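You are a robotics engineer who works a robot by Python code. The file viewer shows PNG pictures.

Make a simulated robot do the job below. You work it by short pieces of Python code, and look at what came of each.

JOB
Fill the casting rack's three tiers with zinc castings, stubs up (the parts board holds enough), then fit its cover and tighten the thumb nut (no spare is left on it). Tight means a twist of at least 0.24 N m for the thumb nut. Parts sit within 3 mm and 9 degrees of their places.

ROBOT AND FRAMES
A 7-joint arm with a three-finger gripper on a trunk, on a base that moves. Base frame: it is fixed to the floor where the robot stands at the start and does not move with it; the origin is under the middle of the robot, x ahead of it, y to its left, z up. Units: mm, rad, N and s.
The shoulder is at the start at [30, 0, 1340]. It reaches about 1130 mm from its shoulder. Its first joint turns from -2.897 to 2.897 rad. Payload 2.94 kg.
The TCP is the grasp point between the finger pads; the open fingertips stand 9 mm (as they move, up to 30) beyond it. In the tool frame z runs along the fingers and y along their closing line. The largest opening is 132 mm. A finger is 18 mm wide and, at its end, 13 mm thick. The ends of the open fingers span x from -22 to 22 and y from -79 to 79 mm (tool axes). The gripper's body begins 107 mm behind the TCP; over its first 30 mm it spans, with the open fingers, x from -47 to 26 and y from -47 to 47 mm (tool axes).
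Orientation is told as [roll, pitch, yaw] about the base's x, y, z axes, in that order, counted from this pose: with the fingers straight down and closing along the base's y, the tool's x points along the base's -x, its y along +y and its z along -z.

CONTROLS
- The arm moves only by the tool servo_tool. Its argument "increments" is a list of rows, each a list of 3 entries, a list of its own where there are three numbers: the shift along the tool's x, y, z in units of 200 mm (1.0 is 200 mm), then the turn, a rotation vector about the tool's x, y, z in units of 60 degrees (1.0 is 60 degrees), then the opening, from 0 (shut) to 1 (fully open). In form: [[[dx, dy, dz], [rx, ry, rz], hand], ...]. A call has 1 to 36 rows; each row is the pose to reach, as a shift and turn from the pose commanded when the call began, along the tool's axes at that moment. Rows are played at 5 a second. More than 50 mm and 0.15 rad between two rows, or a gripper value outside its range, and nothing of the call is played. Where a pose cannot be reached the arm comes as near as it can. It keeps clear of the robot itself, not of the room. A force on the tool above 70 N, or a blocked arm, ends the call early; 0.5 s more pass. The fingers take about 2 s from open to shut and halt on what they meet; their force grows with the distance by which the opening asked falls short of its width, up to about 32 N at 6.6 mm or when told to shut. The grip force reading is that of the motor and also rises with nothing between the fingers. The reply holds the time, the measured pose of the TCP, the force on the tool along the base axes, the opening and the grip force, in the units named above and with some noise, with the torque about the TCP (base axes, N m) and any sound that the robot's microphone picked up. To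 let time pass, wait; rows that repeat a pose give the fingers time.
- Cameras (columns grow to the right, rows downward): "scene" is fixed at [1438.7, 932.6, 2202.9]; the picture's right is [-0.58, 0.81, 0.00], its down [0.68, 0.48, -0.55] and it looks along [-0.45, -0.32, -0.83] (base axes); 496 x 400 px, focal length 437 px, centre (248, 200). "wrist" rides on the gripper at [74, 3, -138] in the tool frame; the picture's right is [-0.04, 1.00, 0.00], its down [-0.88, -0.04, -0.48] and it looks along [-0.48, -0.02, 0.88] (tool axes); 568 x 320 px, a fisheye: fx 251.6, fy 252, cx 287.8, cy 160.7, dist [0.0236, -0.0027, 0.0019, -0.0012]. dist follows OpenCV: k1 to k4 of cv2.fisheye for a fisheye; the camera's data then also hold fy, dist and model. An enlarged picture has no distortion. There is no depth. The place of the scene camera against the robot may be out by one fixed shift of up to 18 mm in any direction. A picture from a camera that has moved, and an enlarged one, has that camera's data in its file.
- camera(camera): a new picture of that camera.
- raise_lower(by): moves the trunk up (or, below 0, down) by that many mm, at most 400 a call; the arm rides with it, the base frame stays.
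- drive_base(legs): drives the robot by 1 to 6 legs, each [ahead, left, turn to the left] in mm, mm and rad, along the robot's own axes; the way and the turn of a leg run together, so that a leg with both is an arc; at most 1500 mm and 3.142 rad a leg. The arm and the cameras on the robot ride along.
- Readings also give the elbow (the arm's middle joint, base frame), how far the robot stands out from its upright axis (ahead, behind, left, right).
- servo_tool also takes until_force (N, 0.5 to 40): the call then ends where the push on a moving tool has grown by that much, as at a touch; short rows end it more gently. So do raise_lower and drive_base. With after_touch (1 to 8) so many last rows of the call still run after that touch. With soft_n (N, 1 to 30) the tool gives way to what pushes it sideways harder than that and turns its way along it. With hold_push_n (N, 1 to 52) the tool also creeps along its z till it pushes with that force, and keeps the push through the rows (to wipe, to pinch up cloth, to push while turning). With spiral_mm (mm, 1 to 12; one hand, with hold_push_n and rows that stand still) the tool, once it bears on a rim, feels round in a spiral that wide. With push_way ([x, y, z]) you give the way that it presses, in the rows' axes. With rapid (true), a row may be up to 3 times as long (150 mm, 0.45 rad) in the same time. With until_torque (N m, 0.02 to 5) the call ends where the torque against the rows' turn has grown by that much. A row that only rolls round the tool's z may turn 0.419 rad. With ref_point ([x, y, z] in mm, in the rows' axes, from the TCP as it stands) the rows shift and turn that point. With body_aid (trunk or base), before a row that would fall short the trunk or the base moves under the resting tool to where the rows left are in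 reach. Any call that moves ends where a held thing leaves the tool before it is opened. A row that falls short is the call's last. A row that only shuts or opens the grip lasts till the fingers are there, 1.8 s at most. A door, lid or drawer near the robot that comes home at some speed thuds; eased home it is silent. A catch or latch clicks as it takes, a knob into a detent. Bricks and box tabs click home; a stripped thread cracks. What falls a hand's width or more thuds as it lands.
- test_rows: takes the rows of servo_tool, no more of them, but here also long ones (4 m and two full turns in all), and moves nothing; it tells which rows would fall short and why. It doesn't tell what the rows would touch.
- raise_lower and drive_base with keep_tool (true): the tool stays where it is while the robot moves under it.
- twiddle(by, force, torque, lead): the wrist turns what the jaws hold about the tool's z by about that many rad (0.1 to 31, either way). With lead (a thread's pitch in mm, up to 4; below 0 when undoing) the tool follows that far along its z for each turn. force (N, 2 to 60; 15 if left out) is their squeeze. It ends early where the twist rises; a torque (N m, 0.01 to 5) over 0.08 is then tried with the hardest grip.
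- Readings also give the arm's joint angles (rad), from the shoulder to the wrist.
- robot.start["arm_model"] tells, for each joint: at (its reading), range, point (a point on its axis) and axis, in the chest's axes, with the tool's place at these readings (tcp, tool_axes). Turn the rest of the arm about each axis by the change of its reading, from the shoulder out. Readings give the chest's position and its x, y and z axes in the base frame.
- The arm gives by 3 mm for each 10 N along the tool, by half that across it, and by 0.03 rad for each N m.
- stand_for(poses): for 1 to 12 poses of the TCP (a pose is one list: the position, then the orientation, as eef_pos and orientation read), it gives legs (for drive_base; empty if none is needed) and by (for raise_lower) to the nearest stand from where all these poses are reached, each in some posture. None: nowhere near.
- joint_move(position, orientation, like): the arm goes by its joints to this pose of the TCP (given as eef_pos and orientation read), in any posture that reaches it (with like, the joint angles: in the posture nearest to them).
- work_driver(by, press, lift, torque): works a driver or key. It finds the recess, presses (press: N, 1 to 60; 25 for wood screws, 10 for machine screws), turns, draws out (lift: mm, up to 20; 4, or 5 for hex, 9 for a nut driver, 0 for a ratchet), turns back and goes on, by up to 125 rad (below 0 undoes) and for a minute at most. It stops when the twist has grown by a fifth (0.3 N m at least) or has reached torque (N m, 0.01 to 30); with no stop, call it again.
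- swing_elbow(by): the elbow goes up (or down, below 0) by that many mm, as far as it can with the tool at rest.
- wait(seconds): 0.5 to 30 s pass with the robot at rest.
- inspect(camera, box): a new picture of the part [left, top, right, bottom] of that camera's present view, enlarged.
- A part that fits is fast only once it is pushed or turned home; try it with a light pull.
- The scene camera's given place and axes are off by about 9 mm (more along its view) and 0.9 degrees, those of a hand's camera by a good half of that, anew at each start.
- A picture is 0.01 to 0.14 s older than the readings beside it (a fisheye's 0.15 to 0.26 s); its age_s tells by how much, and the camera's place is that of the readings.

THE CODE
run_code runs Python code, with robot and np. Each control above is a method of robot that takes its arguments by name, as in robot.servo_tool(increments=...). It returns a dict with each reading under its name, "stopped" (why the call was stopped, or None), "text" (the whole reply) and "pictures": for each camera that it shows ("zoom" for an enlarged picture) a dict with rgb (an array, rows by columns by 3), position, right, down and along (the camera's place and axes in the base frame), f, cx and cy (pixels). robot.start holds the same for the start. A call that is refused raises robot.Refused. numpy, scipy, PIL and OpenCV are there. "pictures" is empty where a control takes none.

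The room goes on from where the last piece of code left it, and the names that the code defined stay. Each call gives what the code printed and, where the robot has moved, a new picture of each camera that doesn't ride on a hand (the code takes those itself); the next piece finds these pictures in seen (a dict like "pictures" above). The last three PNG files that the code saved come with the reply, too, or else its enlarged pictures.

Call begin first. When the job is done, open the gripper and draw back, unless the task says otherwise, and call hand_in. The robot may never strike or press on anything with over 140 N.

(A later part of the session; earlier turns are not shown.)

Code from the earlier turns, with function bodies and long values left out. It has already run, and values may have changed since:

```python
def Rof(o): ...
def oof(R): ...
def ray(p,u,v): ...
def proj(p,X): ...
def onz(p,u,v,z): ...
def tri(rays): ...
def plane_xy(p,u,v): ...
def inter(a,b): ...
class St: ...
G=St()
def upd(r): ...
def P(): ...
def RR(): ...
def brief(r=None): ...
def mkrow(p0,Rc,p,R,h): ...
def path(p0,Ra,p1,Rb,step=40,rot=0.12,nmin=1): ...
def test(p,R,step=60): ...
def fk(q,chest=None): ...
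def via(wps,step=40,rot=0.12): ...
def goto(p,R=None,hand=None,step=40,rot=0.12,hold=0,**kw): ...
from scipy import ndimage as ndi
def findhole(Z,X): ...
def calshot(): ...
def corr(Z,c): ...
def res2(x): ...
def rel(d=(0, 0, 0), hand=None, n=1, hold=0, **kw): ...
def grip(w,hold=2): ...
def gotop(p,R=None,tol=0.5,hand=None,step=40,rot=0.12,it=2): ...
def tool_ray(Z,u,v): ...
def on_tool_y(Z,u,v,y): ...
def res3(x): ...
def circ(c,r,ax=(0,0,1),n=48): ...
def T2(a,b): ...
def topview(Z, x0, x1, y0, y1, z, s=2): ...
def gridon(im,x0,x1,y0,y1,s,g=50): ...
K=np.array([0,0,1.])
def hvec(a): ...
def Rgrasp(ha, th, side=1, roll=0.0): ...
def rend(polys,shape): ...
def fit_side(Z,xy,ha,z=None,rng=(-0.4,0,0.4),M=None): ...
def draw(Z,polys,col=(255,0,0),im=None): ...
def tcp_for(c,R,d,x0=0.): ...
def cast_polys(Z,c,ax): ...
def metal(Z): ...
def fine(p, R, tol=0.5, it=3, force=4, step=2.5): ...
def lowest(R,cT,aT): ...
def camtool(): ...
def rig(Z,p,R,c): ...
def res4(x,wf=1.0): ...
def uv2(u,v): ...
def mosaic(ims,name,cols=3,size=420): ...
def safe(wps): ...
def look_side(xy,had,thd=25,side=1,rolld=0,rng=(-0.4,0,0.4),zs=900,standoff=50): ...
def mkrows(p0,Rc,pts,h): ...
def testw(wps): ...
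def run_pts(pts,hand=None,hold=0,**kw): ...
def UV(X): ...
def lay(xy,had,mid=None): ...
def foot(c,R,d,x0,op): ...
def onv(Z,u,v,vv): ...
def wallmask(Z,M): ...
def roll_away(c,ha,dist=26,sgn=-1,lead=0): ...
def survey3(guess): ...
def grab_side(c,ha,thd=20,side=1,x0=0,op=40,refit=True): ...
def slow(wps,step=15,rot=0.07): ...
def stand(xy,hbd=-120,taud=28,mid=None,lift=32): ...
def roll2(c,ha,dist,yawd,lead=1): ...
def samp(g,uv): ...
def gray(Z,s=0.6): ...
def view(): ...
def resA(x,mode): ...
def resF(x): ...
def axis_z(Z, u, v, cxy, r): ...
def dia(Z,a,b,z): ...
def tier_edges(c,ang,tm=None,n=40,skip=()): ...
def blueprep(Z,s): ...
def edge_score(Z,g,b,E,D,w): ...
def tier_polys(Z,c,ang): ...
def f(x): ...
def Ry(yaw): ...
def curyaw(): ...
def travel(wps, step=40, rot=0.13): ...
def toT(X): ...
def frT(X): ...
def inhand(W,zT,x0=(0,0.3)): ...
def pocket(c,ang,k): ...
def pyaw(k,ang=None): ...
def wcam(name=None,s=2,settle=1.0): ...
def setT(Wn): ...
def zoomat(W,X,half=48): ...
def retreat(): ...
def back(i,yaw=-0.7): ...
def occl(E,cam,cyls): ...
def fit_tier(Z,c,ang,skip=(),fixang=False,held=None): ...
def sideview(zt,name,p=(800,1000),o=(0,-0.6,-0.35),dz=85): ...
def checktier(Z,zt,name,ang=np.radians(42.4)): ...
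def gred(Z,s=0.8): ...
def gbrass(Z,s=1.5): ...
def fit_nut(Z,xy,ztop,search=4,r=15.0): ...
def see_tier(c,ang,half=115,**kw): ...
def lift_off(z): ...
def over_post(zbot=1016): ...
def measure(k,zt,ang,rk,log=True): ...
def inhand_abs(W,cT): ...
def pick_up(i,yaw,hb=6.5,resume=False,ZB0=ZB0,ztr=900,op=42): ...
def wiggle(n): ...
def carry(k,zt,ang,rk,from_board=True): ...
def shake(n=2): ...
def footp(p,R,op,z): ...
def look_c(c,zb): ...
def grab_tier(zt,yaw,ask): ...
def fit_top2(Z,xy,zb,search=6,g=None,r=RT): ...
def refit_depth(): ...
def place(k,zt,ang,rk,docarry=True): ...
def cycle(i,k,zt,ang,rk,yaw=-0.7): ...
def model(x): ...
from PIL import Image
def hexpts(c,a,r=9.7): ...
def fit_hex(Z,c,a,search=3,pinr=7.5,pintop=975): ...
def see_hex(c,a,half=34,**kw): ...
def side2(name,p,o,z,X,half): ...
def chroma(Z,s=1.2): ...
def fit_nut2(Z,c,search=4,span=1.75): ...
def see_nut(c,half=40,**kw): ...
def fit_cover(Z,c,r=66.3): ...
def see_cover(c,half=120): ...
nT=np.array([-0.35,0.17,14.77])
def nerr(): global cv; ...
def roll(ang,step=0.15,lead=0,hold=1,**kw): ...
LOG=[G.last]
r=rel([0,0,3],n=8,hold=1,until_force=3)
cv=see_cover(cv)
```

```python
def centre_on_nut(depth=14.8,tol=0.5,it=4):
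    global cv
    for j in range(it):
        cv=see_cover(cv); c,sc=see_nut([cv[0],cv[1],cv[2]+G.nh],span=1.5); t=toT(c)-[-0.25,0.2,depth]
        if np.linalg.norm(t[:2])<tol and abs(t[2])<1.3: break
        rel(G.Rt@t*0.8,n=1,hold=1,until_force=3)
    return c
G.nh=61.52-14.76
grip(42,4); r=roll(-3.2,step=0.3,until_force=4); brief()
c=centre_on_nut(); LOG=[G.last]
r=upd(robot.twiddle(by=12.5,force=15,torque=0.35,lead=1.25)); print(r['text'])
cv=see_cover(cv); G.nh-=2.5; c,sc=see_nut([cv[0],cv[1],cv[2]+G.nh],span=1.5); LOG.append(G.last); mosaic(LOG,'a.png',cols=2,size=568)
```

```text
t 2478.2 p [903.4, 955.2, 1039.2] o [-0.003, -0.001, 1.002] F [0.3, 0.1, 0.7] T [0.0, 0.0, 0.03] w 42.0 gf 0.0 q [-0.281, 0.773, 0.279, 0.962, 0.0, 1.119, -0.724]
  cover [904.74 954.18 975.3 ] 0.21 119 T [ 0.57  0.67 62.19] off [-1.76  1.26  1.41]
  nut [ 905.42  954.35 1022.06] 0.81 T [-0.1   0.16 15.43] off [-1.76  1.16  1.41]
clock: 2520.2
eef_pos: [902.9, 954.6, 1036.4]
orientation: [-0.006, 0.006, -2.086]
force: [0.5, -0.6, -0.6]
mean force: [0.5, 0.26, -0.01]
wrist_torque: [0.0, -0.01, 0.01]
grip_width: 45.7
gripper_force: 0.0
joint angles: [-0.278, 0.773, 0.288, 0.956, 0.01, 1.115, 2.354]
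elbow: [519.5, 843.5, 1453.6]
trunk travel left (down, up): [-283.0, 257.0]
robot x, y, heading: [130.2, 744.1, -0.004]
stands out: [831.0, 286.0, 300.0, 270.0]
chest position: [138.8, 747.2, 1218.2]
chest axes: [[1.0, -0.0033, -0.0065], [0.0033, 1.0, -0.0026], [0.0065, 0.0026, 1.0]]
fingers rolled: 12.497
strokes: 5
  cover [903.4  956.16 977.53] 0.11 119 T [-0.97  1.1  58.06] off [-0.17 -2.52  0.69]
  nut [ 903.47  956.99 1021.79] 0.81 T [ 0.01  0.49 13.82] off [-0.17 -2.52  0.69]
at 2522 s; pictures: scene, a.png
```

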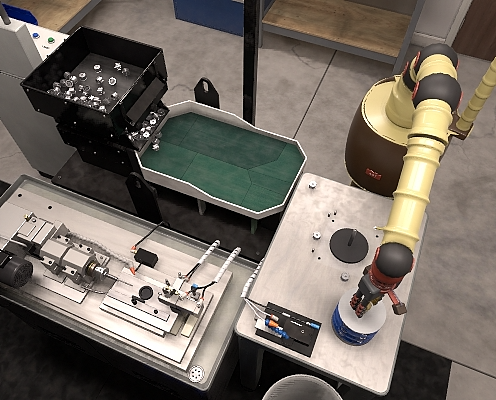

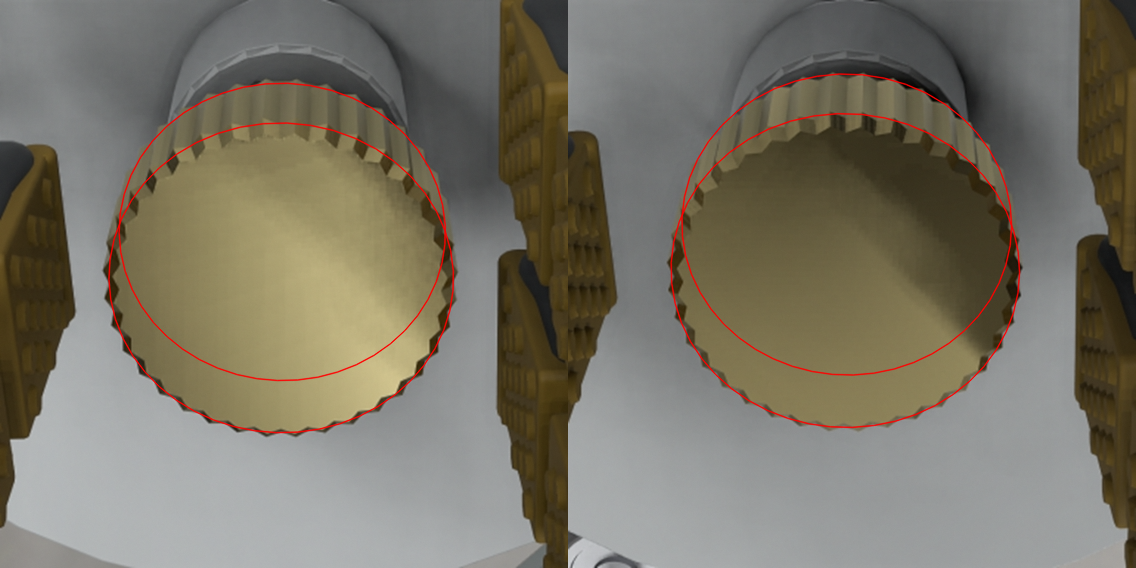

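```python
r=roll(-2.5,step=0.3,until_force=4)
c=centre_on_nut(); LOG=[G.last]
r=upd(robot.twiddle(by=14,force=15,torque=0.35,lead=1.25)); print(r['text'])
cv=see_cover(cv); G.nh=18.2+24; c,sc=see_nut([cv[0],cv[1],cv[2]+G.nh],span=1.5); LOG.append(G.last); mosaic(LOG,'a.png',cols=2,size=568)
```

```text
cover [902.45 954.26 977.  ] 0.19 119 T [ 0.24 -0.67 58.76] off [0.52 0.53 1.23]
  nut [ 902.62  954.04 1021.26] 0.76 T [ 0.26 -0.63 14.4 ] off [0.52 0.65 1.33]
  cover [902.97 952.96 978.78] 0.21 119 T [-0.7   0.77 59.88] off [ 1.24  1.47 -0.16]
  nut [ 902.93  952.88 1023.04] 0.76 T [-0.72  0.95 15.62] off [ 1.24  1.47 -0.16]
  cover [902.   952.88 977.1 ] 0.26 118 T [-0.08  0.02 58.92] off [1.58 1.88 1.07]
  nut [ 902.14  952.89 1021.36] 0.78 T [-0.28  0.28 14.66] off [1.58 1.88 1.07]
STOPPED: the twist at the wrist rose to the torque asked for
clock: 2568.4
eef_pos: [902.8, 955.0, 1035.3]
orientation: [0.015, 0.014, -1.779]
force: [1.3, -0.2, 0.5]
mean force: [0.4, -0.17, 0.17]
wrist_torque: [0.0, 0.02, 0.01]
grip_width: 45.7
gripper_force: 0.1
joint angles: [-0.278, 0.754, 0.302, 0.976, 0.009, 1.084, 2.051]
elbow: [517.3, 842.8, 1455.4]
trunk travel left (down, up): [-283.0, 257.0]
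robot x, y, heading: [130.2, 744.1, -0.004]
stands out: [822.0, 286.0, 307.0, 270.0]
chest position: [138.7, 747.2, 1218.2]
chest axes: [[1.0, -0.0033, -0.0064], [0.0033, 1.0, -0.0026], [0.0065, 0.0026, 1.0]]
fingers rolled: 8.378
strokes: 5
stopped: the twist at the wrist rose to the torque asked for
  cover [903.91 956.37 976.67] 0.11 118 T [-1.26  0.35 57.55] off [-0.17 -1.97  1.07]
  nut [ 903.83  956.44 1018.87] 0.78 T [-0.58  0.77 15.36] off [-0.17 -1.97  1.07]
at 2570 s; pictures: scene, a.png
```

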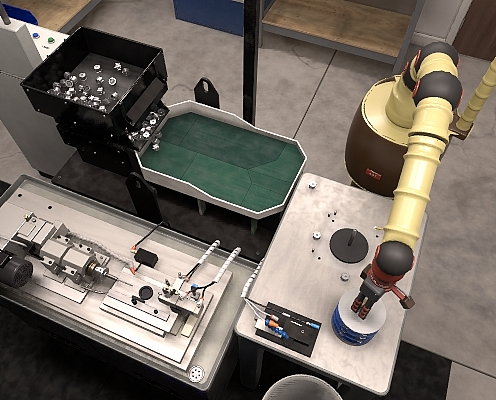

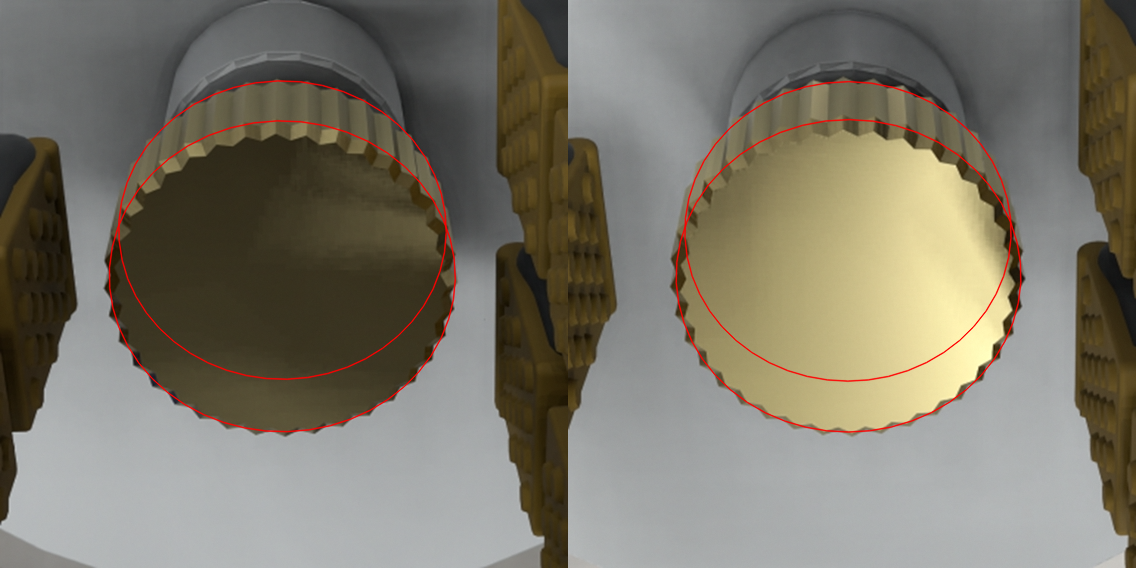

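```python
p=P(); gotop(p,Ry(-0.6),tol=1,it=1)
c=centre_on_nut(depth=14.8); 
W=wcam(); ZA=zoomat(W,c+[0,0,-15],44); 
def tq(s=1.0):
    T=[];F=[]
    for i in range(3):
        r=upd(robot.wait(seconds=0.5)); T.append(r['wrist_torque']); F.append(r['force'])
    return np.mean(T,0),np.mean(F,0)
T0,F0=tq(); print('open',T0,F0)
grip(36,1); grip(22,5); T1,F1=tq(); print('gripped',T1,F1,G.r['gripper_force'],G.r['grip_width'],curyaw())
y0=curyaw()
for i in range(10):
    r=roll(0.012,hold=1); T,F=tq(); print(i,round(y0-curyaw(),3),T,F,[l for l in r['text'].split('\n') if 'sound' in l or 'hear' in l])
    if abs(T[2]-T0[2])>0.33: break
```

```text
cover [902.54 954.75 977.78] 0.26 118 T [ 0.43 -1.64 58.25] off [ 2.24 -0.32  1.07]
  nut [ 902.54  954.71 1019.98] 0.77 T [ 0.12 -1.62 16.05] off [ 2.24 -0.32  0.97]
  cover [902.58 955.   976.53] 0.22 117 T [-0.41  0.29 57.46] off [ 1.89 -0.83  1.51]
  nut [ 902.73  955.02 1018.73] 0.77 T [-0.78  0.36 15.26] off [ 1.89 -0.83  1.41]
  cover [901.62 953.9  977.66] 0.21 119 T [ 0.31  0.78 56.41] off [ 2.54  0.24 -0.27]
  nut [ 901.7   953.97 1019.86] 0.78 T [ 0.05  0.89 14.21] off [ 2.54  0.24 -0.27]
  cover [902.49 954.33 976.5 ] 0.29 119 T [-0.28 -0.31 56.39] off [3.08 0.11 1.12]
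  nut [ 902.51  954.25 1018.7 ] 0.78 T [-0.6  -0.32 14.19] off [2.98 0.21 1.12]
open [-0.01 -0.01  0.01] [0.1  0.07 0.03]
gripped [ 0.01 -0.01  0.11] [ 1.    1.87 -0.07] 26.5 31.2 -0.604
0 0.007 [ 0.04 -0.04  0.13] [ 0.93  0.7  -0.27] []
1 0.02 [ 0.05 -0.03  0.12] [ 1.3   0.   -0.23] []
2 0.036 [ 0.05 -0.04  0.13] [-0.63  2.67 -0.17] []
3 0.041 [ 0.09 -0.02  0.13] [-4.7   1.67  0.3 ] []
4 0.056 [0.1  0.01 0.11] [-3.7   1.27 -0.07] []
5 0.072 [ 0.04 -0.07  0.11] [ 0.17  0.13 -1.93] []
6 0.081 [ 0.06 -0.05  0.13] [ 1.3  -0.17 -2.73] []
7 0.094 [ 0.03 -0.05  0.13] [ 0.97 -0.23 -3.37] []
8 0.103 [ 0.03 -0.05  0.12] [ 0.53  0.07 -3.2 ] []
9 0.116 [ 0.04 -0.06  0.13] [ 0.27 -0.6  -3.03] []
at 2611 s; pictures: scene, 2958_zoom.png, 2961_zoom.png, 2965_zoom.png
```

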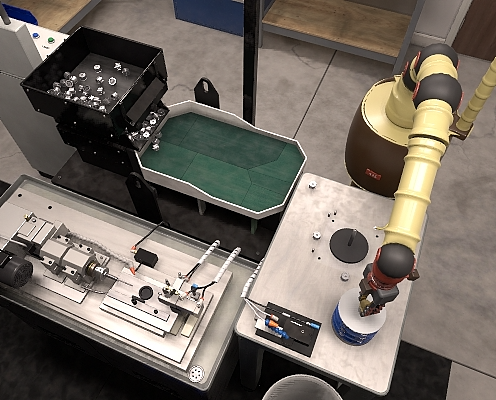

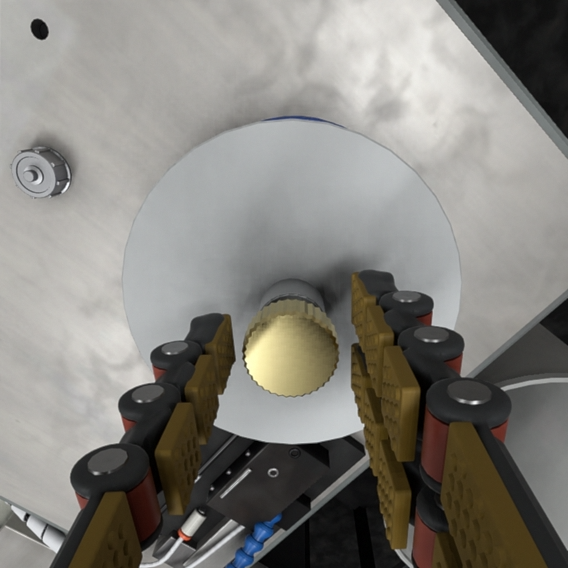

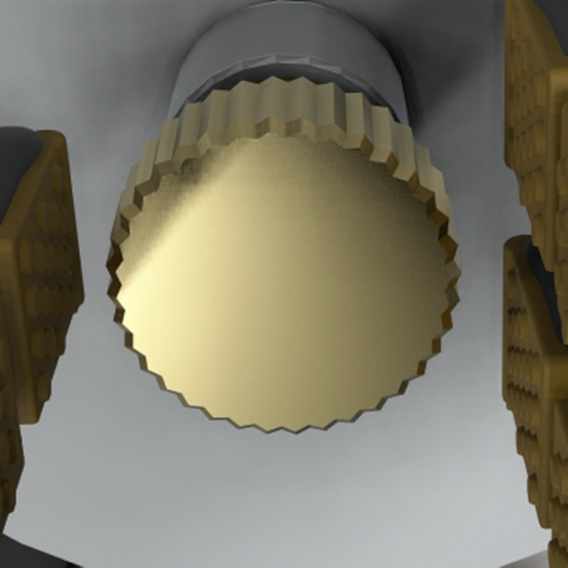

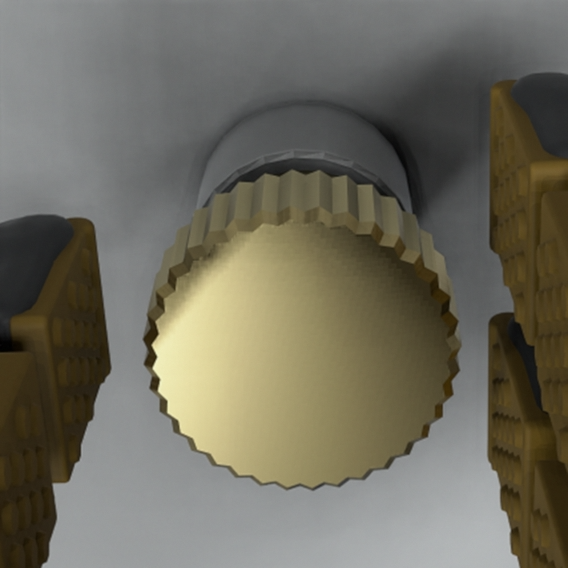

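```python
def polar(Z,c,r0,r1,n=1440,m=40):
    A=np.linspace(0,2*np.pi,n,endpoint=False); rr=np.linspace(r0,r1,m); g=Z['rgb'].astype(np.float32)
    X=c+np.stack([np.outer(rr,np.cos(A)),np.outer(rr,np.sin(A)),np.zeros((m,n))],-1).reshape(-1,3)
    uv=proj(Z,X); return np.stack([samp(g[...,k],uv) for k in range(3)],-1).reshape(m,n,3)
W=wcam(); ZB=zoomat(W,c+[0,0,-15],44); ZBw=zoomat(W,cv,120); ya=curyaw()
r=roll(0.06,step=0.02,hold=1); T,F=tq(); print(T,F,ya-curyaw())
W=wcam(); ZC=zoomat(W,c+[0,0,-15],44); ZCw=zoomat(W,cv,120)
mosaic([ZA['rgb'],ZB['rgb'],ZC['rgb']],'a.png',cols=3,size=568); mosaic([ZBw['rgb'],ZCw['rgb']],'b.png',cols=2,size=800)
```

```text
[ 0.01 -0.03  0.13] [ 1.07 -0.97 -2.83] 0.05900000000000005
at 2616 s; pictures: scene, a.png, b.png
```

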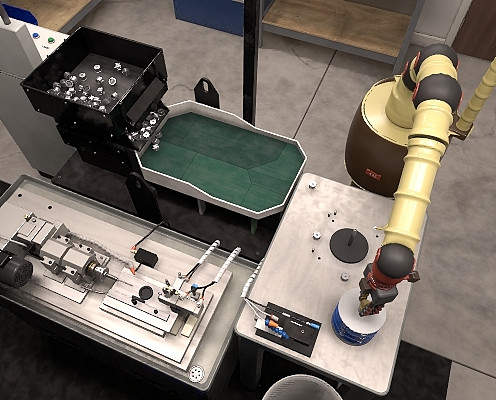

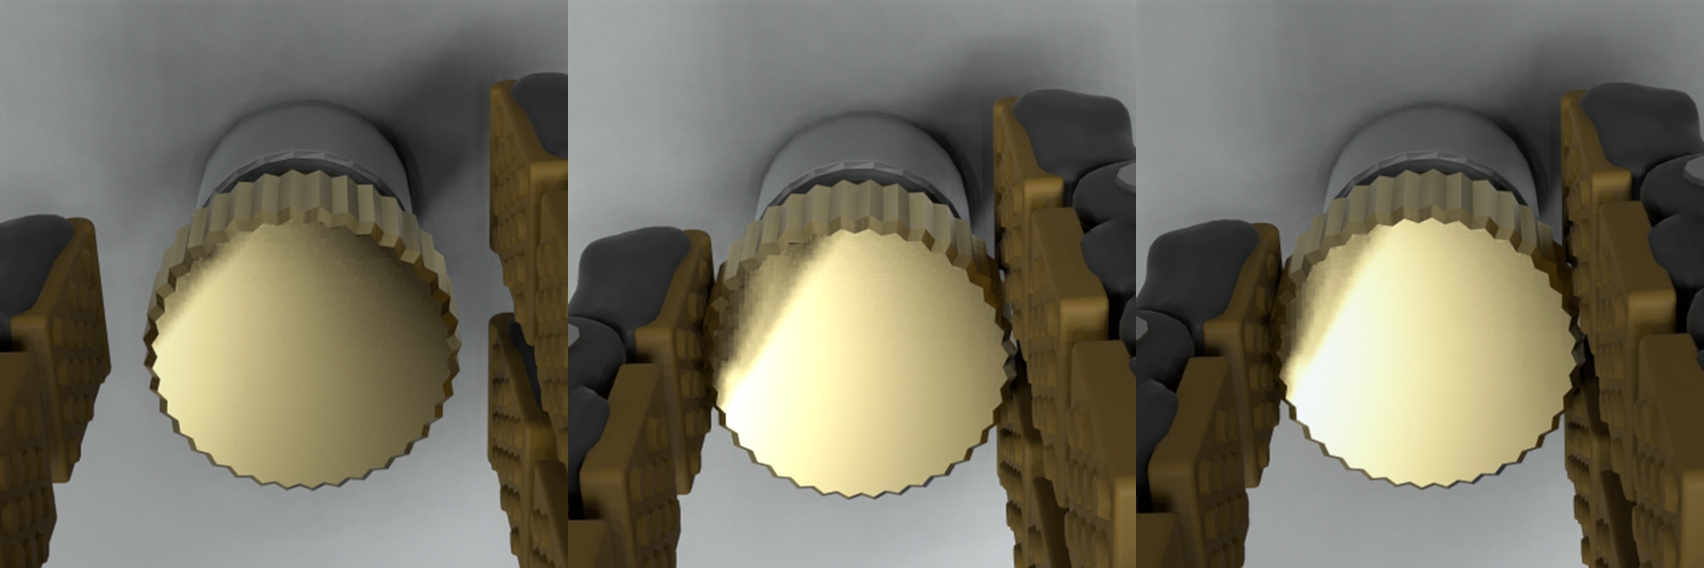

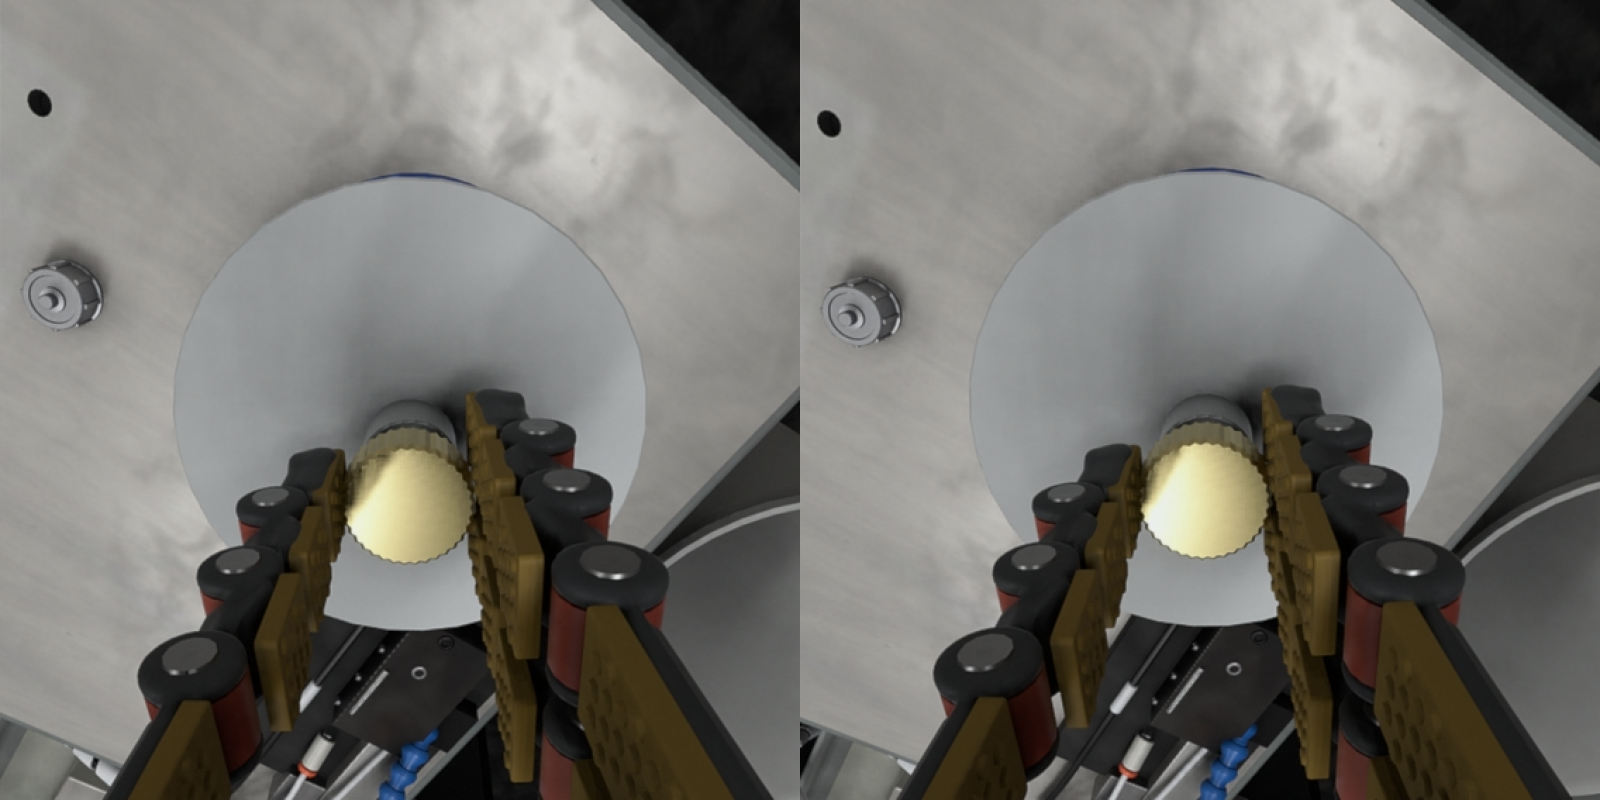

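```python
def nutphase(Z,c0):
    c,sc=fit_nut2(Z,np.array(c0,float),span=1.1); g=chroma(Z,0.8); d=c-Z['position']; a0=np.arctan2(d[1],d[0]); out=[]
    for A,dz in ((a0+np.linspace(-0.85,0.85,400),0.8),(a0+np.pi+np.linspace(-0.6,0.6,300),10.7)):
        N=np.c_[np.cos(A),np.sin(A),0*A]; v=sum(samp(g,proj(Z,c-K*dz+N*r)) for r in np.arange(14.3,16.4,0.1)); v=(v-np.polyval(np.polyfit(A,v,3),A))*np.hanning(len(A))
        z=(v*np.exp(1j*36*A)).sum(); out.append((round(np.degrees(np.angle(z))/36%10,2),round(abs(z))))
    return out
def coverphase(Z,c0):
    c,e,n=fit_cover(Z,np.array(c0,float)); im=ndi.gaussian_filter(np.log(Z['rgb'].astype(np.float32)+8),(0.7,0.7,0))
    d=c-Z['position']; a0=np.arctan2(d[1],d[0]); A=a0+np.pi+np.linspace(-1.9,1.9,600); ts=np.arange(-1.2,1.21,0.04); v=[]
    for a in A:
        uv=proj(Z,c+np.outer(66.3+ts,hvec(a))); pr=np.stack([samp(im[...,k],uv) for k in range(3)],1); gr=np.abs(pr[8:]-pr[:-8]).sum(1); v.append(ts[gr.argmax()+4])
    v=np.array(v); v=np.clip(v-ndi.median_filter(v,61),-0.3,0.3); best=[]
    for m in (24,28,30,32,36,40,48):
        z=(v*np.exp(1j*m*A)).sum(); best.append((round(abs(z),1),m,round(np.degrees(np.angle(z))/m%(360/m),2)))
    return max(best)
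for nm,Zq in (('A',ZA),('B',ZB),('C',ZC)): print(nm,nutphase(Zq,c),np.degrees(np.arctan2(Zq['right'][1],Zq['right'][0])))
for nm,Zq in (('B',ZBw),('C',ZCw)): print(nm,coverphase(Zq,cv))
```

```text
A [(np.float64(6.24), 232), (np.float64(6.22), 74)] 52.86011043878592
B [(np.float64(2.01), 214), (np.float64(1.14), 86)] 46.294776806118385
C [(np.float64(0.33), 181), (np.float64(9.18), 99)] 42.71615386077019
B (np.float64(19.8), 36, np.float64(9.38))
C (np.float64(20.5), 36, np.float64(8.46))
at 2616 s; pictures: none, as the robot has not moved
```

```python
def phases():
    W=wcam(settle=0); Za=zoomat(W,c+[0,0,-15],44); Zb=zoomat(W,cv,120); G.Za,G.Zb=Za,Zb
    return [float(x[0]) for x in nutphase(Za,c)],[float(x) for x in coverphase(Zb,cv)]
for i in range(8):
    r=roll(0.07,step=0.02,hold=1,until_torque=0.25); T,F=tq(); print(i,round(np.degrees(y0-curyaw()),1),T,F,phases(),G.r['grip_width'])
    if abs(T[2]-T0[2])>0.33 or r.get('stopped'): break
mosaic([G.Za['rgb'],G.Zb['rgb']],'a.png',cols=2,size=568)
```

```text
STOPPED: stopped in row 3: the torque grew by the amount asked; the commanded pose is now the measured one
0 11.2 [ 0.03 -0.04  0.01] [-0.07  0.13  0.03] ([9.29, 8.46], [24.8, 36.0, 8.26]) 30.8
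at 2618 s; pictures: scene, a.png
```

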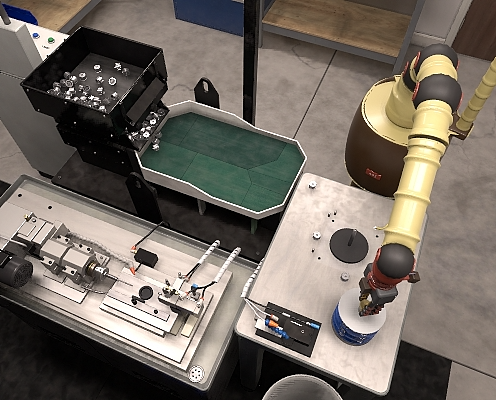

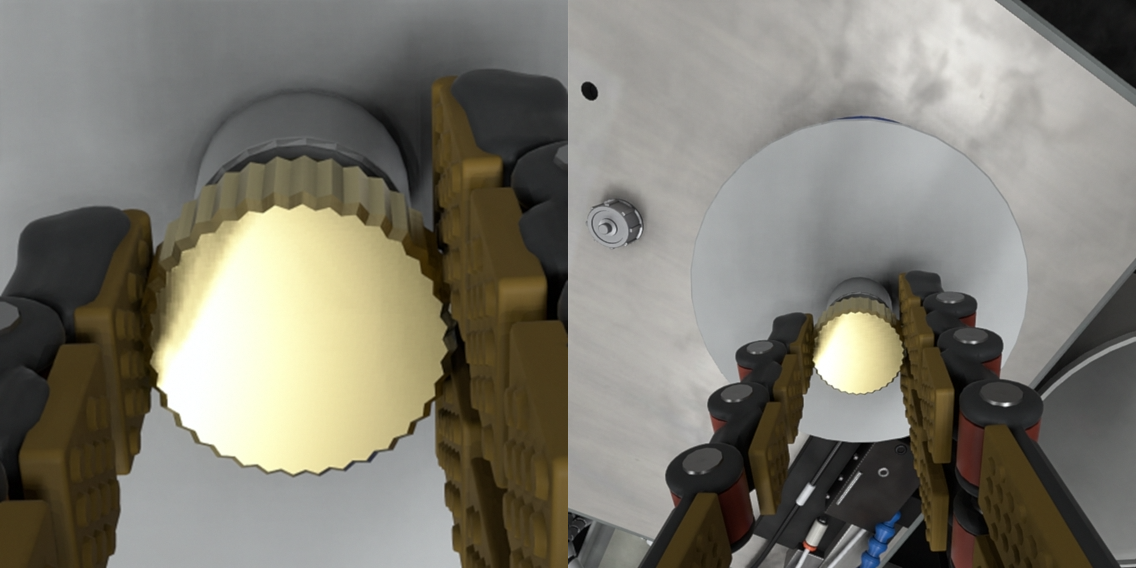

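```python
for i in range(4):
    r=roll(0.015,step=0.02,hold=0); L=[r['wrist_torque'][2]]; ys=[round(np.degrees(y0-curyaw()),1)]
    for j in range(4): r=upd(robot.wait(seconds=0.5)); L.append(r['wrist_torque'][2]); ys.append(round(np.degrees(y0-curyaw()),1))
    print(i,L,[float(y) for y in ys],r['force'],phases(),G.r['grip_width'],G.r['gripper_force'])
    if min(L[1:])>0.33: break
```

```text
0 [0.14, 0.12, 0.14, 0.15, 0.12] [11.9, 11.9, 12.0, 12.0, 12.0] [0.2, 0.0, 3.3] ([8.4, 7.95], [24.3, 36.0, 8.14]) 30.8 31.5
1 [0.28, 0.16, 0.13, 0.1, 0.16] [12.3, 12.8, 12.8, 12.8, 12.8] [0.3, -0.5, 2.3] ([7.41, 7.33], [26.8, 36.0, 7.87]) 30.8 31.0
2 [0.3, 0.17, 0.14, 0.14, 0.13] [13.1, 13.6, 13.6, 13.6, 13.6] [3.8, 1.4, 2.0] ([6.75, 6.24], [24.6, 36.0, 7.44]) 30.8 31.6
3 [0.35, 0.18, 0.17, 0.16, 0.17] [13.9, 14.3, 14.3, 14.3, 14.4] [-0.8, 2.3, 3.3] ([5.84, 5.61], [25.6, 36.0, 6.89]) 30.8 31.8
at 2629 s; pictures: scene, 3059_zoom.png, 3066_zoom.png, 3067_zoom.png
```

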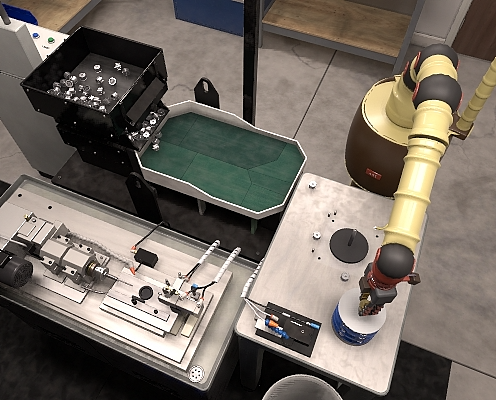

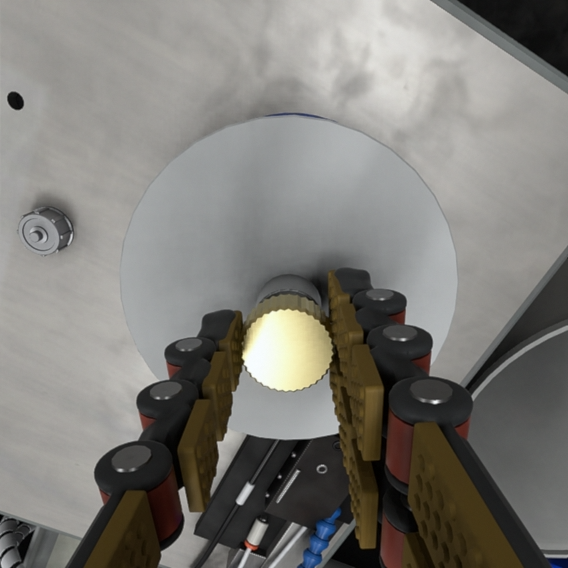

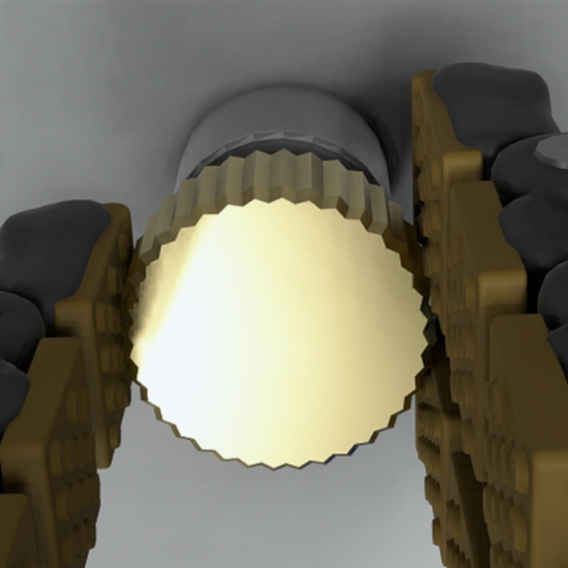

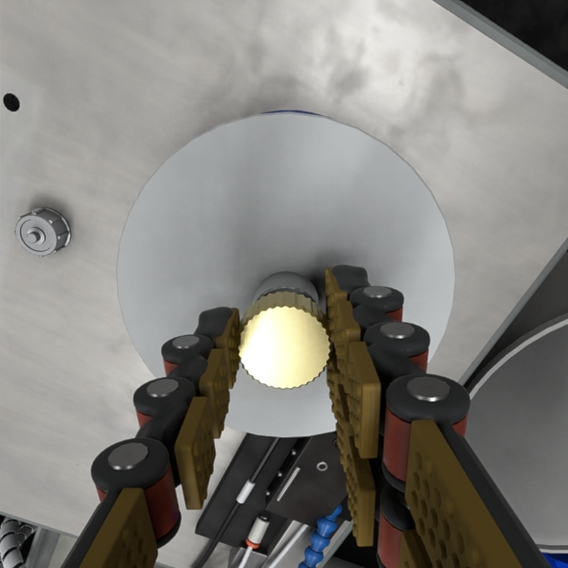

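```python
def slow(n,ang=0.05,step=0.005,goal=0.30):
    for i in range(n):
        r=roll(ang,step=step,hold=0); tm=r['wrist_torque'][2]; snd=[l for l in r['text'].split('\n') if 'sound' in l or 'crack' in l or 'click' in l]
        upd(robot.wait(seconds=1.0)); T,F=tq(); print(i,'wrist',round(np.degrees(y0-curyaw()),1),'moving',tm,'settled',T,F,phases(),snd)
        if T[2]-T0[2]>goal or tm>0.7 or snd or r.get('stopped'): break
slow(6)
mosaic([G.Za['rgb'],G.Zb['rgb']],'a.png',cols=2,size=568)
```

```text
0 wrist 17.2 moving 0.24 settled [0.05 0.   0.14] [-0.33  0.27  5.47] ([3.2, 2.96], [26.0, 36.0, 6.27]) []
1 wrist 20.1 moving 0.4 settled [0.03 0.01 0.14] [3.03 2.3  1.7 ] ([0.77, 9.95], [29.9, 36.0, 5.6]) []
2 wrist 22.9 moving 0.26 settled [0.02 0.03 0.17] [2.53 2.23 3.77] ([7.53, 7.74], [29.7, 36.0, 5.5]) []
3 wrist 25.7 moving 0.42 settled [ 0.01 -0.01  0.17] [3.47 2.27 1.8 ] ([3.92, 5.0], [24.3, 36.0, 5.5]) []
4 wrist 28.6 moving 0.25 settled [ 0.03 -0.01  0.17] [0.03 0.4  4.63] ([0.65, 2.92], [25.4, 36.0, 5.6]) []
5 wrist 31.5 moving 0.41 settled [ 0.03 -0.05  0.16] [0.83 0.13 3.1 ] ([3.99, 0.65], [26.6, 36.0, 5.57]) []
at 2657 s; pictures: scene, a.png
```

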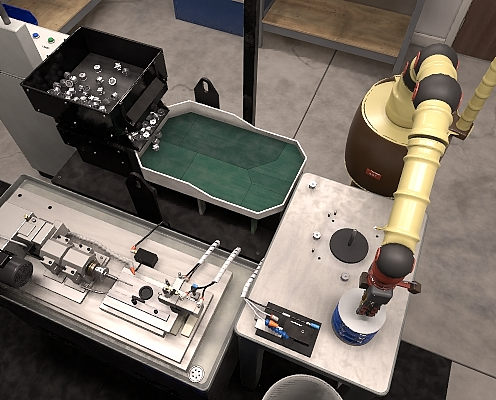

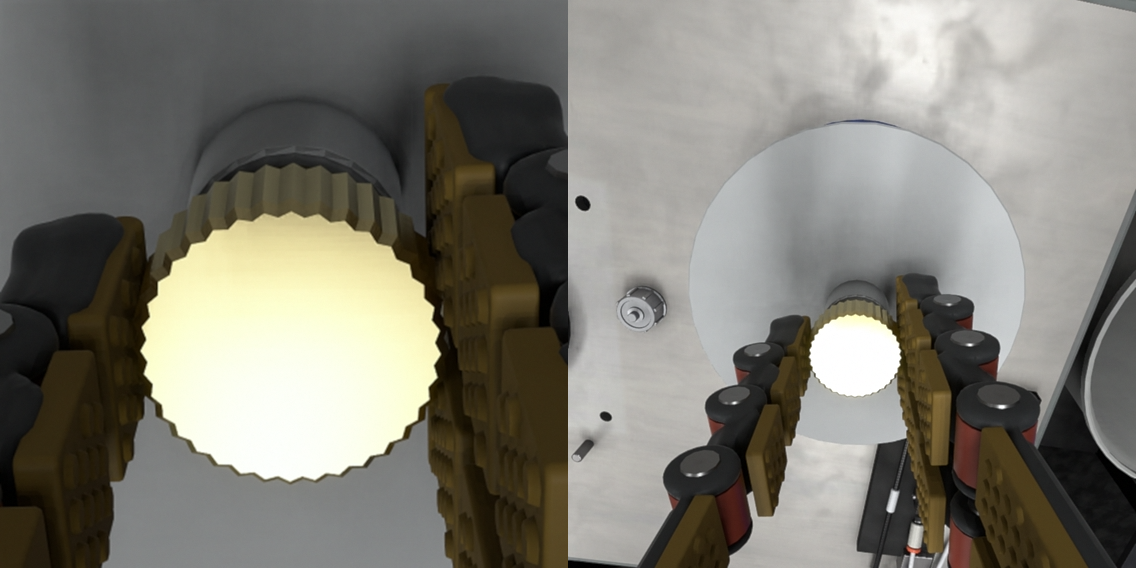

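```python
slow(6,ang=0.16,step=0.006,goal=0.29)
mosaic([G.Za['rgb'],G.Zb['rgb']],'a.png',cols=2,size=568); brief()
```

```text
0 wrist 40.7 moving 0.39 settled [ 0.03 -0.03  0.17] [1.97 4.2  1.77] ([3.82, 3.13], [26.5, 36.0, 5.27]) []
1 wrist 49.7 moving 0.31 settled [0.01 0.   0.21] [0.2  0.03 2.6 ] ([5.84, 6.67], [22.4, 36.0, 5.76]) []
2 wrist 58.8 moving 0.34 settled [ 0.06 -0.06  0.2 ] [-1.07  3.4   0.5 ] ([9.17, 9.7], [27.1, 36.0, 5.53]) []
3 wrist 68.1 moving 0.4 settled [ 0.07 -0.02  0.21] [4.07 2.37 1.77] ([3.67, 3.8], [25.8, 36.0, 5.57]) []
4 wrist 77.5 moving 0.42 settled [ 0.   -0.02  0.25] [ 3.9   3.17 -0.37] ([7.26, 8.01], [23.8, 36.0, 5.29]) []
5 wrist 86.6 moving 0.52 settled [ 0.05 -0.01  0.27] [3.07 2.37 1.53] ([9.81, 0.24], [23.4, 36.0, 4.84]) []
t 2705.8 p [904.0, 954.9, 1035.1] o [0.004, 0.001, -2.115] F [3.3, 2.7, 1.1] T [0.06, 0.0, 0.27] w 30.8 gf 32.2 q [-0.281, 0.771, 0.291, 0.955, -0.002, 1.114, 2.393]
at 2706 s; pictures: scene, a.png
```

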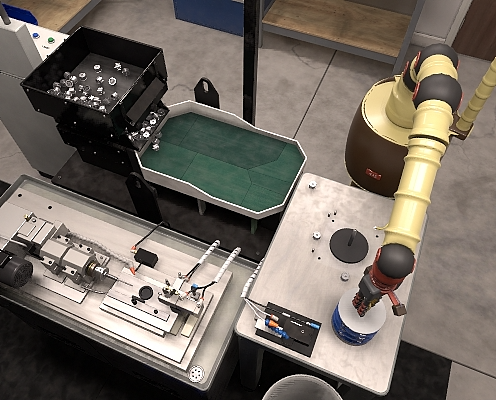

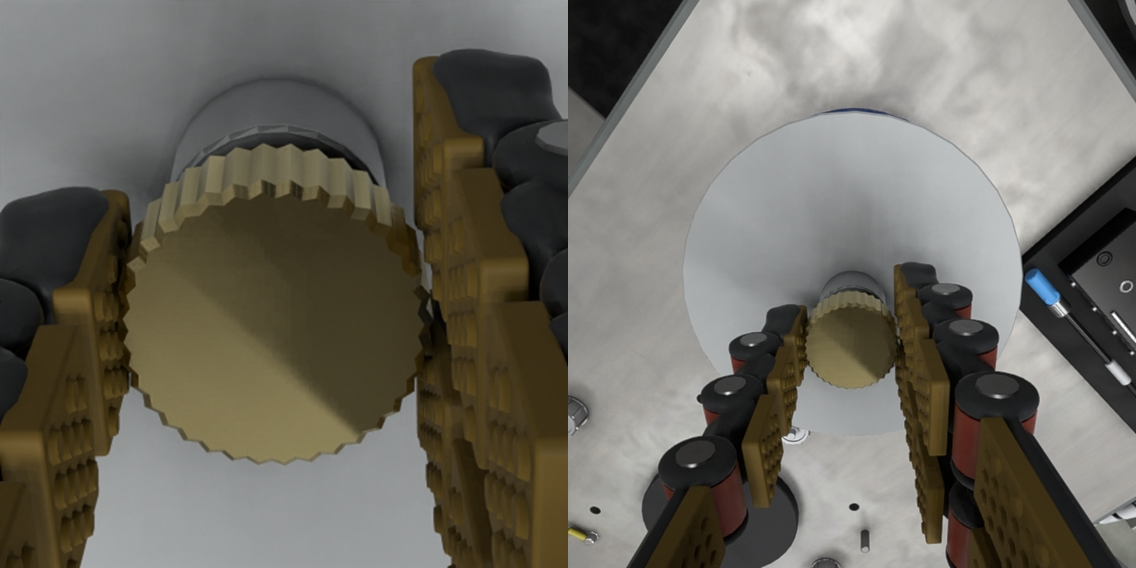

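```python
roll(-0.007,hold=1); grip(42,4); r=roll(-2.0,step=0.3,until_force=4)
c=centre_on_nut(depth=14.8,it=3)
T0,F0=tq(); print('open',T0,F0)
grip(36,1); grip(22,5); T1,F1=tq(); print('gripped',T1,F1,G.r['gripper_force'],G.r['grip_width'],phases())
y0=curyaw()
slow(7,ang=0.12,step=0.005,goal=0.315)
mosaic([G.Za['rgb'],G.Zb['rgb']],'a.png',cols=2,size=568); brief()
```

```text
cover [903.36 954.15 976.42] 0.18 118 T [-0.6  -0.15 56.72] off [0.16 0.7  1.77]
  nut [ 903.61  954.13 1018.62] 0.81 T [-0.83 -0.39 14.52] off [0.16 0.7  1.77]
  cover [902.91 954.07 976.75] 0.19 118 T [-0.14  0.71 57.77] off [1.64 0.04 1.08]
  nut [ 903.18  953.96 1018.95] 0.8 T [-0.4   0.42 15.57] off [1.64 0.04 1.08]
open [ 0.01 -0.02  0.02] [0.13 0.13 0.23]
gripped [ 0.   -0.01  0.06] [0.23 1.87 0.1 ] 26.1 30.7 ([0.22, 0.39], [22.2, 36.0, 5.42])
0 wrist 6.7 moving 0.37 settled [ 0.03 -0.02  0.25] [ 3.37  1.83 -0.37] ([7.58, 7.63], [24.9, 36.0, 4.88]) []
1 wrist 13.5 moving 0.41 settled [0.01 0.   0.24] [ 0.5   0.97 -0.8 ] ([3.76, 3.93], [21.1, 36.0, 5.21]) []
2 wrist 20.6 moving 0.39 settled [ 0.07 -0.01  0.25] [ 0.53  0.03 -0.13] ([9.81, 9.95], [17.9, 36.0, 5.65]) []
3 wrist 27.6 moving 0.4 settled [ 0.06 -0.03  0.25] [-0.13  0.1   2.47] ([6.1, 6.25], [26.1, 36.0, 5.43]) []
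4 wrist 34.3 moving 0.4 settled [0.09 0.   0.25] [-0.87  3.4  -0.73] ([3.01, 2.5], [25.4, 36.0, 5.2]) []
5 wrist 41.0 moving 0.41 settled [0.11 0.04 0.21] [-1.03  3.47  0.1 ] ([9.09, 8.87], [16.9, 36.0, 5.42]) []
6 wrist 48.1 moving 0.47 settled [0.16 0.1  0.22] [-2.    3.07  0.07] ([4.34, 3.97], [30.2, 36.0, 4.95]) []
t 2774.3 p [903.3, 955.0, 1035.0] o [-0.006, 0.002, -0.947] F [-1.7, 2.5, -0.1] T [0.15, 0.1, 0.21] w 30.7 gf 31.5 q [-0.279, 0.778, 0.288, 0.948, 0.002, 1.124, 1.222]
at 2774 s; pictures: scene, a.png
```

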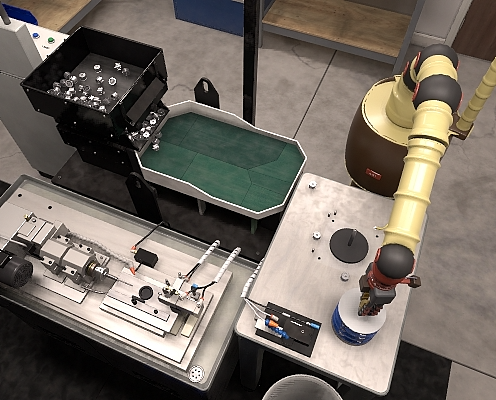

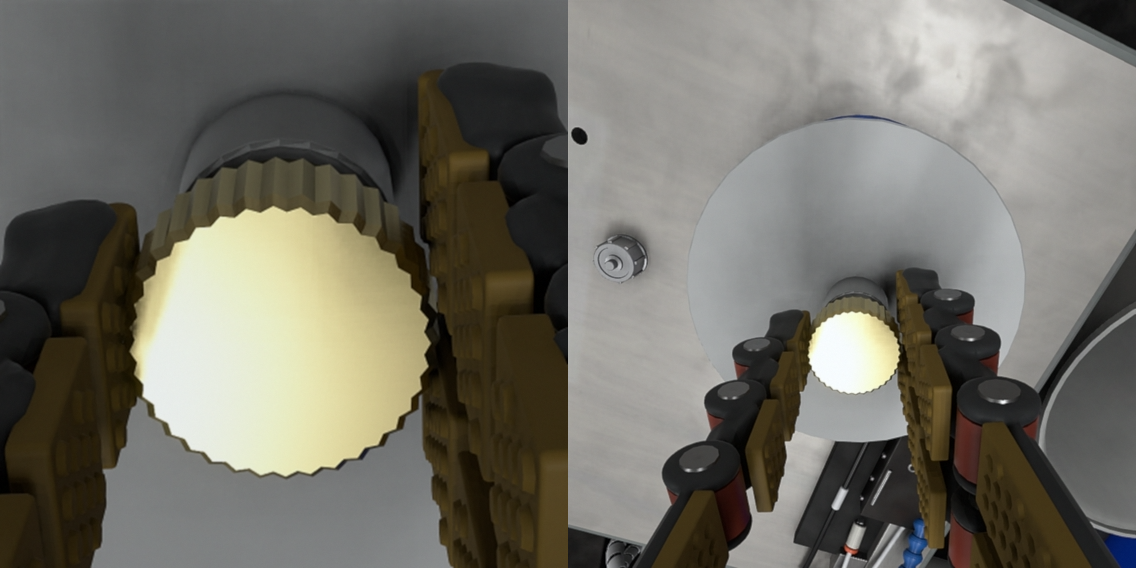

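```python
G.cum=0
def regrip(yaw):
    global c,T0,y0
    roll(-0.007,hold=1); grip(42,4); r=roll(curyaw()-yaw,step=0.3,until_force=4)
    c=centre_on_nut(depth=13.5,it=3)
    T0,F0=tq(); grip(36,1); grip(15,5); T1,F1=tq(); ph=phases(); G.ph=ph[0][1]
    print('open',T0,'gripped',T1,F1,G.r['gripper_force'],G.r['grip_width'],ph); y0=curyaw()
def push(n,ang=0.13,step=0.01,lim=0.7):
    for i in range(n):
        r=roll(ang,step=step,hold=0); tm=r['wrist_torque'][2]; snd=[l for l in r['text'].split('\n') if 'sound' in l or 'crack' in l or 'click' in l]
        upd(robot.wait(seconds=1.0)); T,F=tq(); ph=phases(); d=(G.ph-ph[0][1]+1.5)%10-1.5; G.ph=ph[0][1]; G.cum+=d
        print(i,'wrist',round(np.degrees(y0-curyaw()),1),'nut',round(d,1),round(G.cum,1),'moving',tm,'settled',T,F,'cover',ph[1][2],snd)
        if tm>lim or snd or r.get('stopped'): break
regrip(-1.3); push(6)
mosaic([G.Za['rgb'],G.Zb['rgb']],'a.png',cols=2,size=568); brief()
```

```text
cover [903.42 954.29 976.41] 0.1 119 T [ 0.31  0.15 57.26] off [-0.63 -0.46 -0.07]
  nut [ 903.54  953.73 1018.61] 0.46 T [-0.45 -0.07 15.16] off [-0.63 -0.36 -0.17]
  cover [903.33 956.19 975.22] 0.1 118 T [ 0.28  0.32 56.38] off [ 1.8  -2.14  2.3 ]
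  nut [ 903.39  955.46 1017.42] 0.45 T [-0.55  0.07 14.28] off [ 1.8  -2.04  2.2 ]
open [ 0.01 -0.01 -0.01] gripped [ 0.01 -0.02 -0.01] [ 0.1  -1.43  1.27] 32.3 31.3 ([8.12, 6.6], [27.2, 36.0, 5.57])
0 wrist 7.2 nut 1.6 1.6 moving 0.29 settled [ 0.1  -0.02  0.19] [-1.1  3.   0.8] cover 5.51 []
1 wrist 14.2 nut 3.2 4.8 moving 0.53 settled [ 0.07 -0.04  0.24] [2.03 5.1  0.23] cover 5.14 []
2 wrist 21.8 nut 5.7 10.6 moving 0.55 settled [ 0.09 -0.06  0.31] [4.27 6.   0.17] cover 5.23 []
3 wrist 29.6 nut 2.0 12.6 moving 0.41 settled [-0.01 -0.01  0.26] [0.63 0.27 2.87] cover 5.29 []
4 wrist 36.7 nut 2.5 15.1 moving 0.46 settled [ 0.04 -0.07  0.27] [-1.   3.2  0.1] cover 11.85 []
5 wrist 44.1 nut 2.2 17.3 moving 0.44 settled [ 0.07 -0.1   0.28] [-0.93  3.13 -0.03] cover 4.76 []
t 2819.6 p [903.7, 954.2, 1033.5] o [0.001, 0.002, -2.07] F [-0.3, 2.7, -0.5] T [0.06, -0.07, 0.24] w 30.6 gf 31.8 q [-0.279, 0.773, 0.295, 0.956, 0.003, 1.112, 2.342]
at 2820 s; pictures: scene, a.png
```

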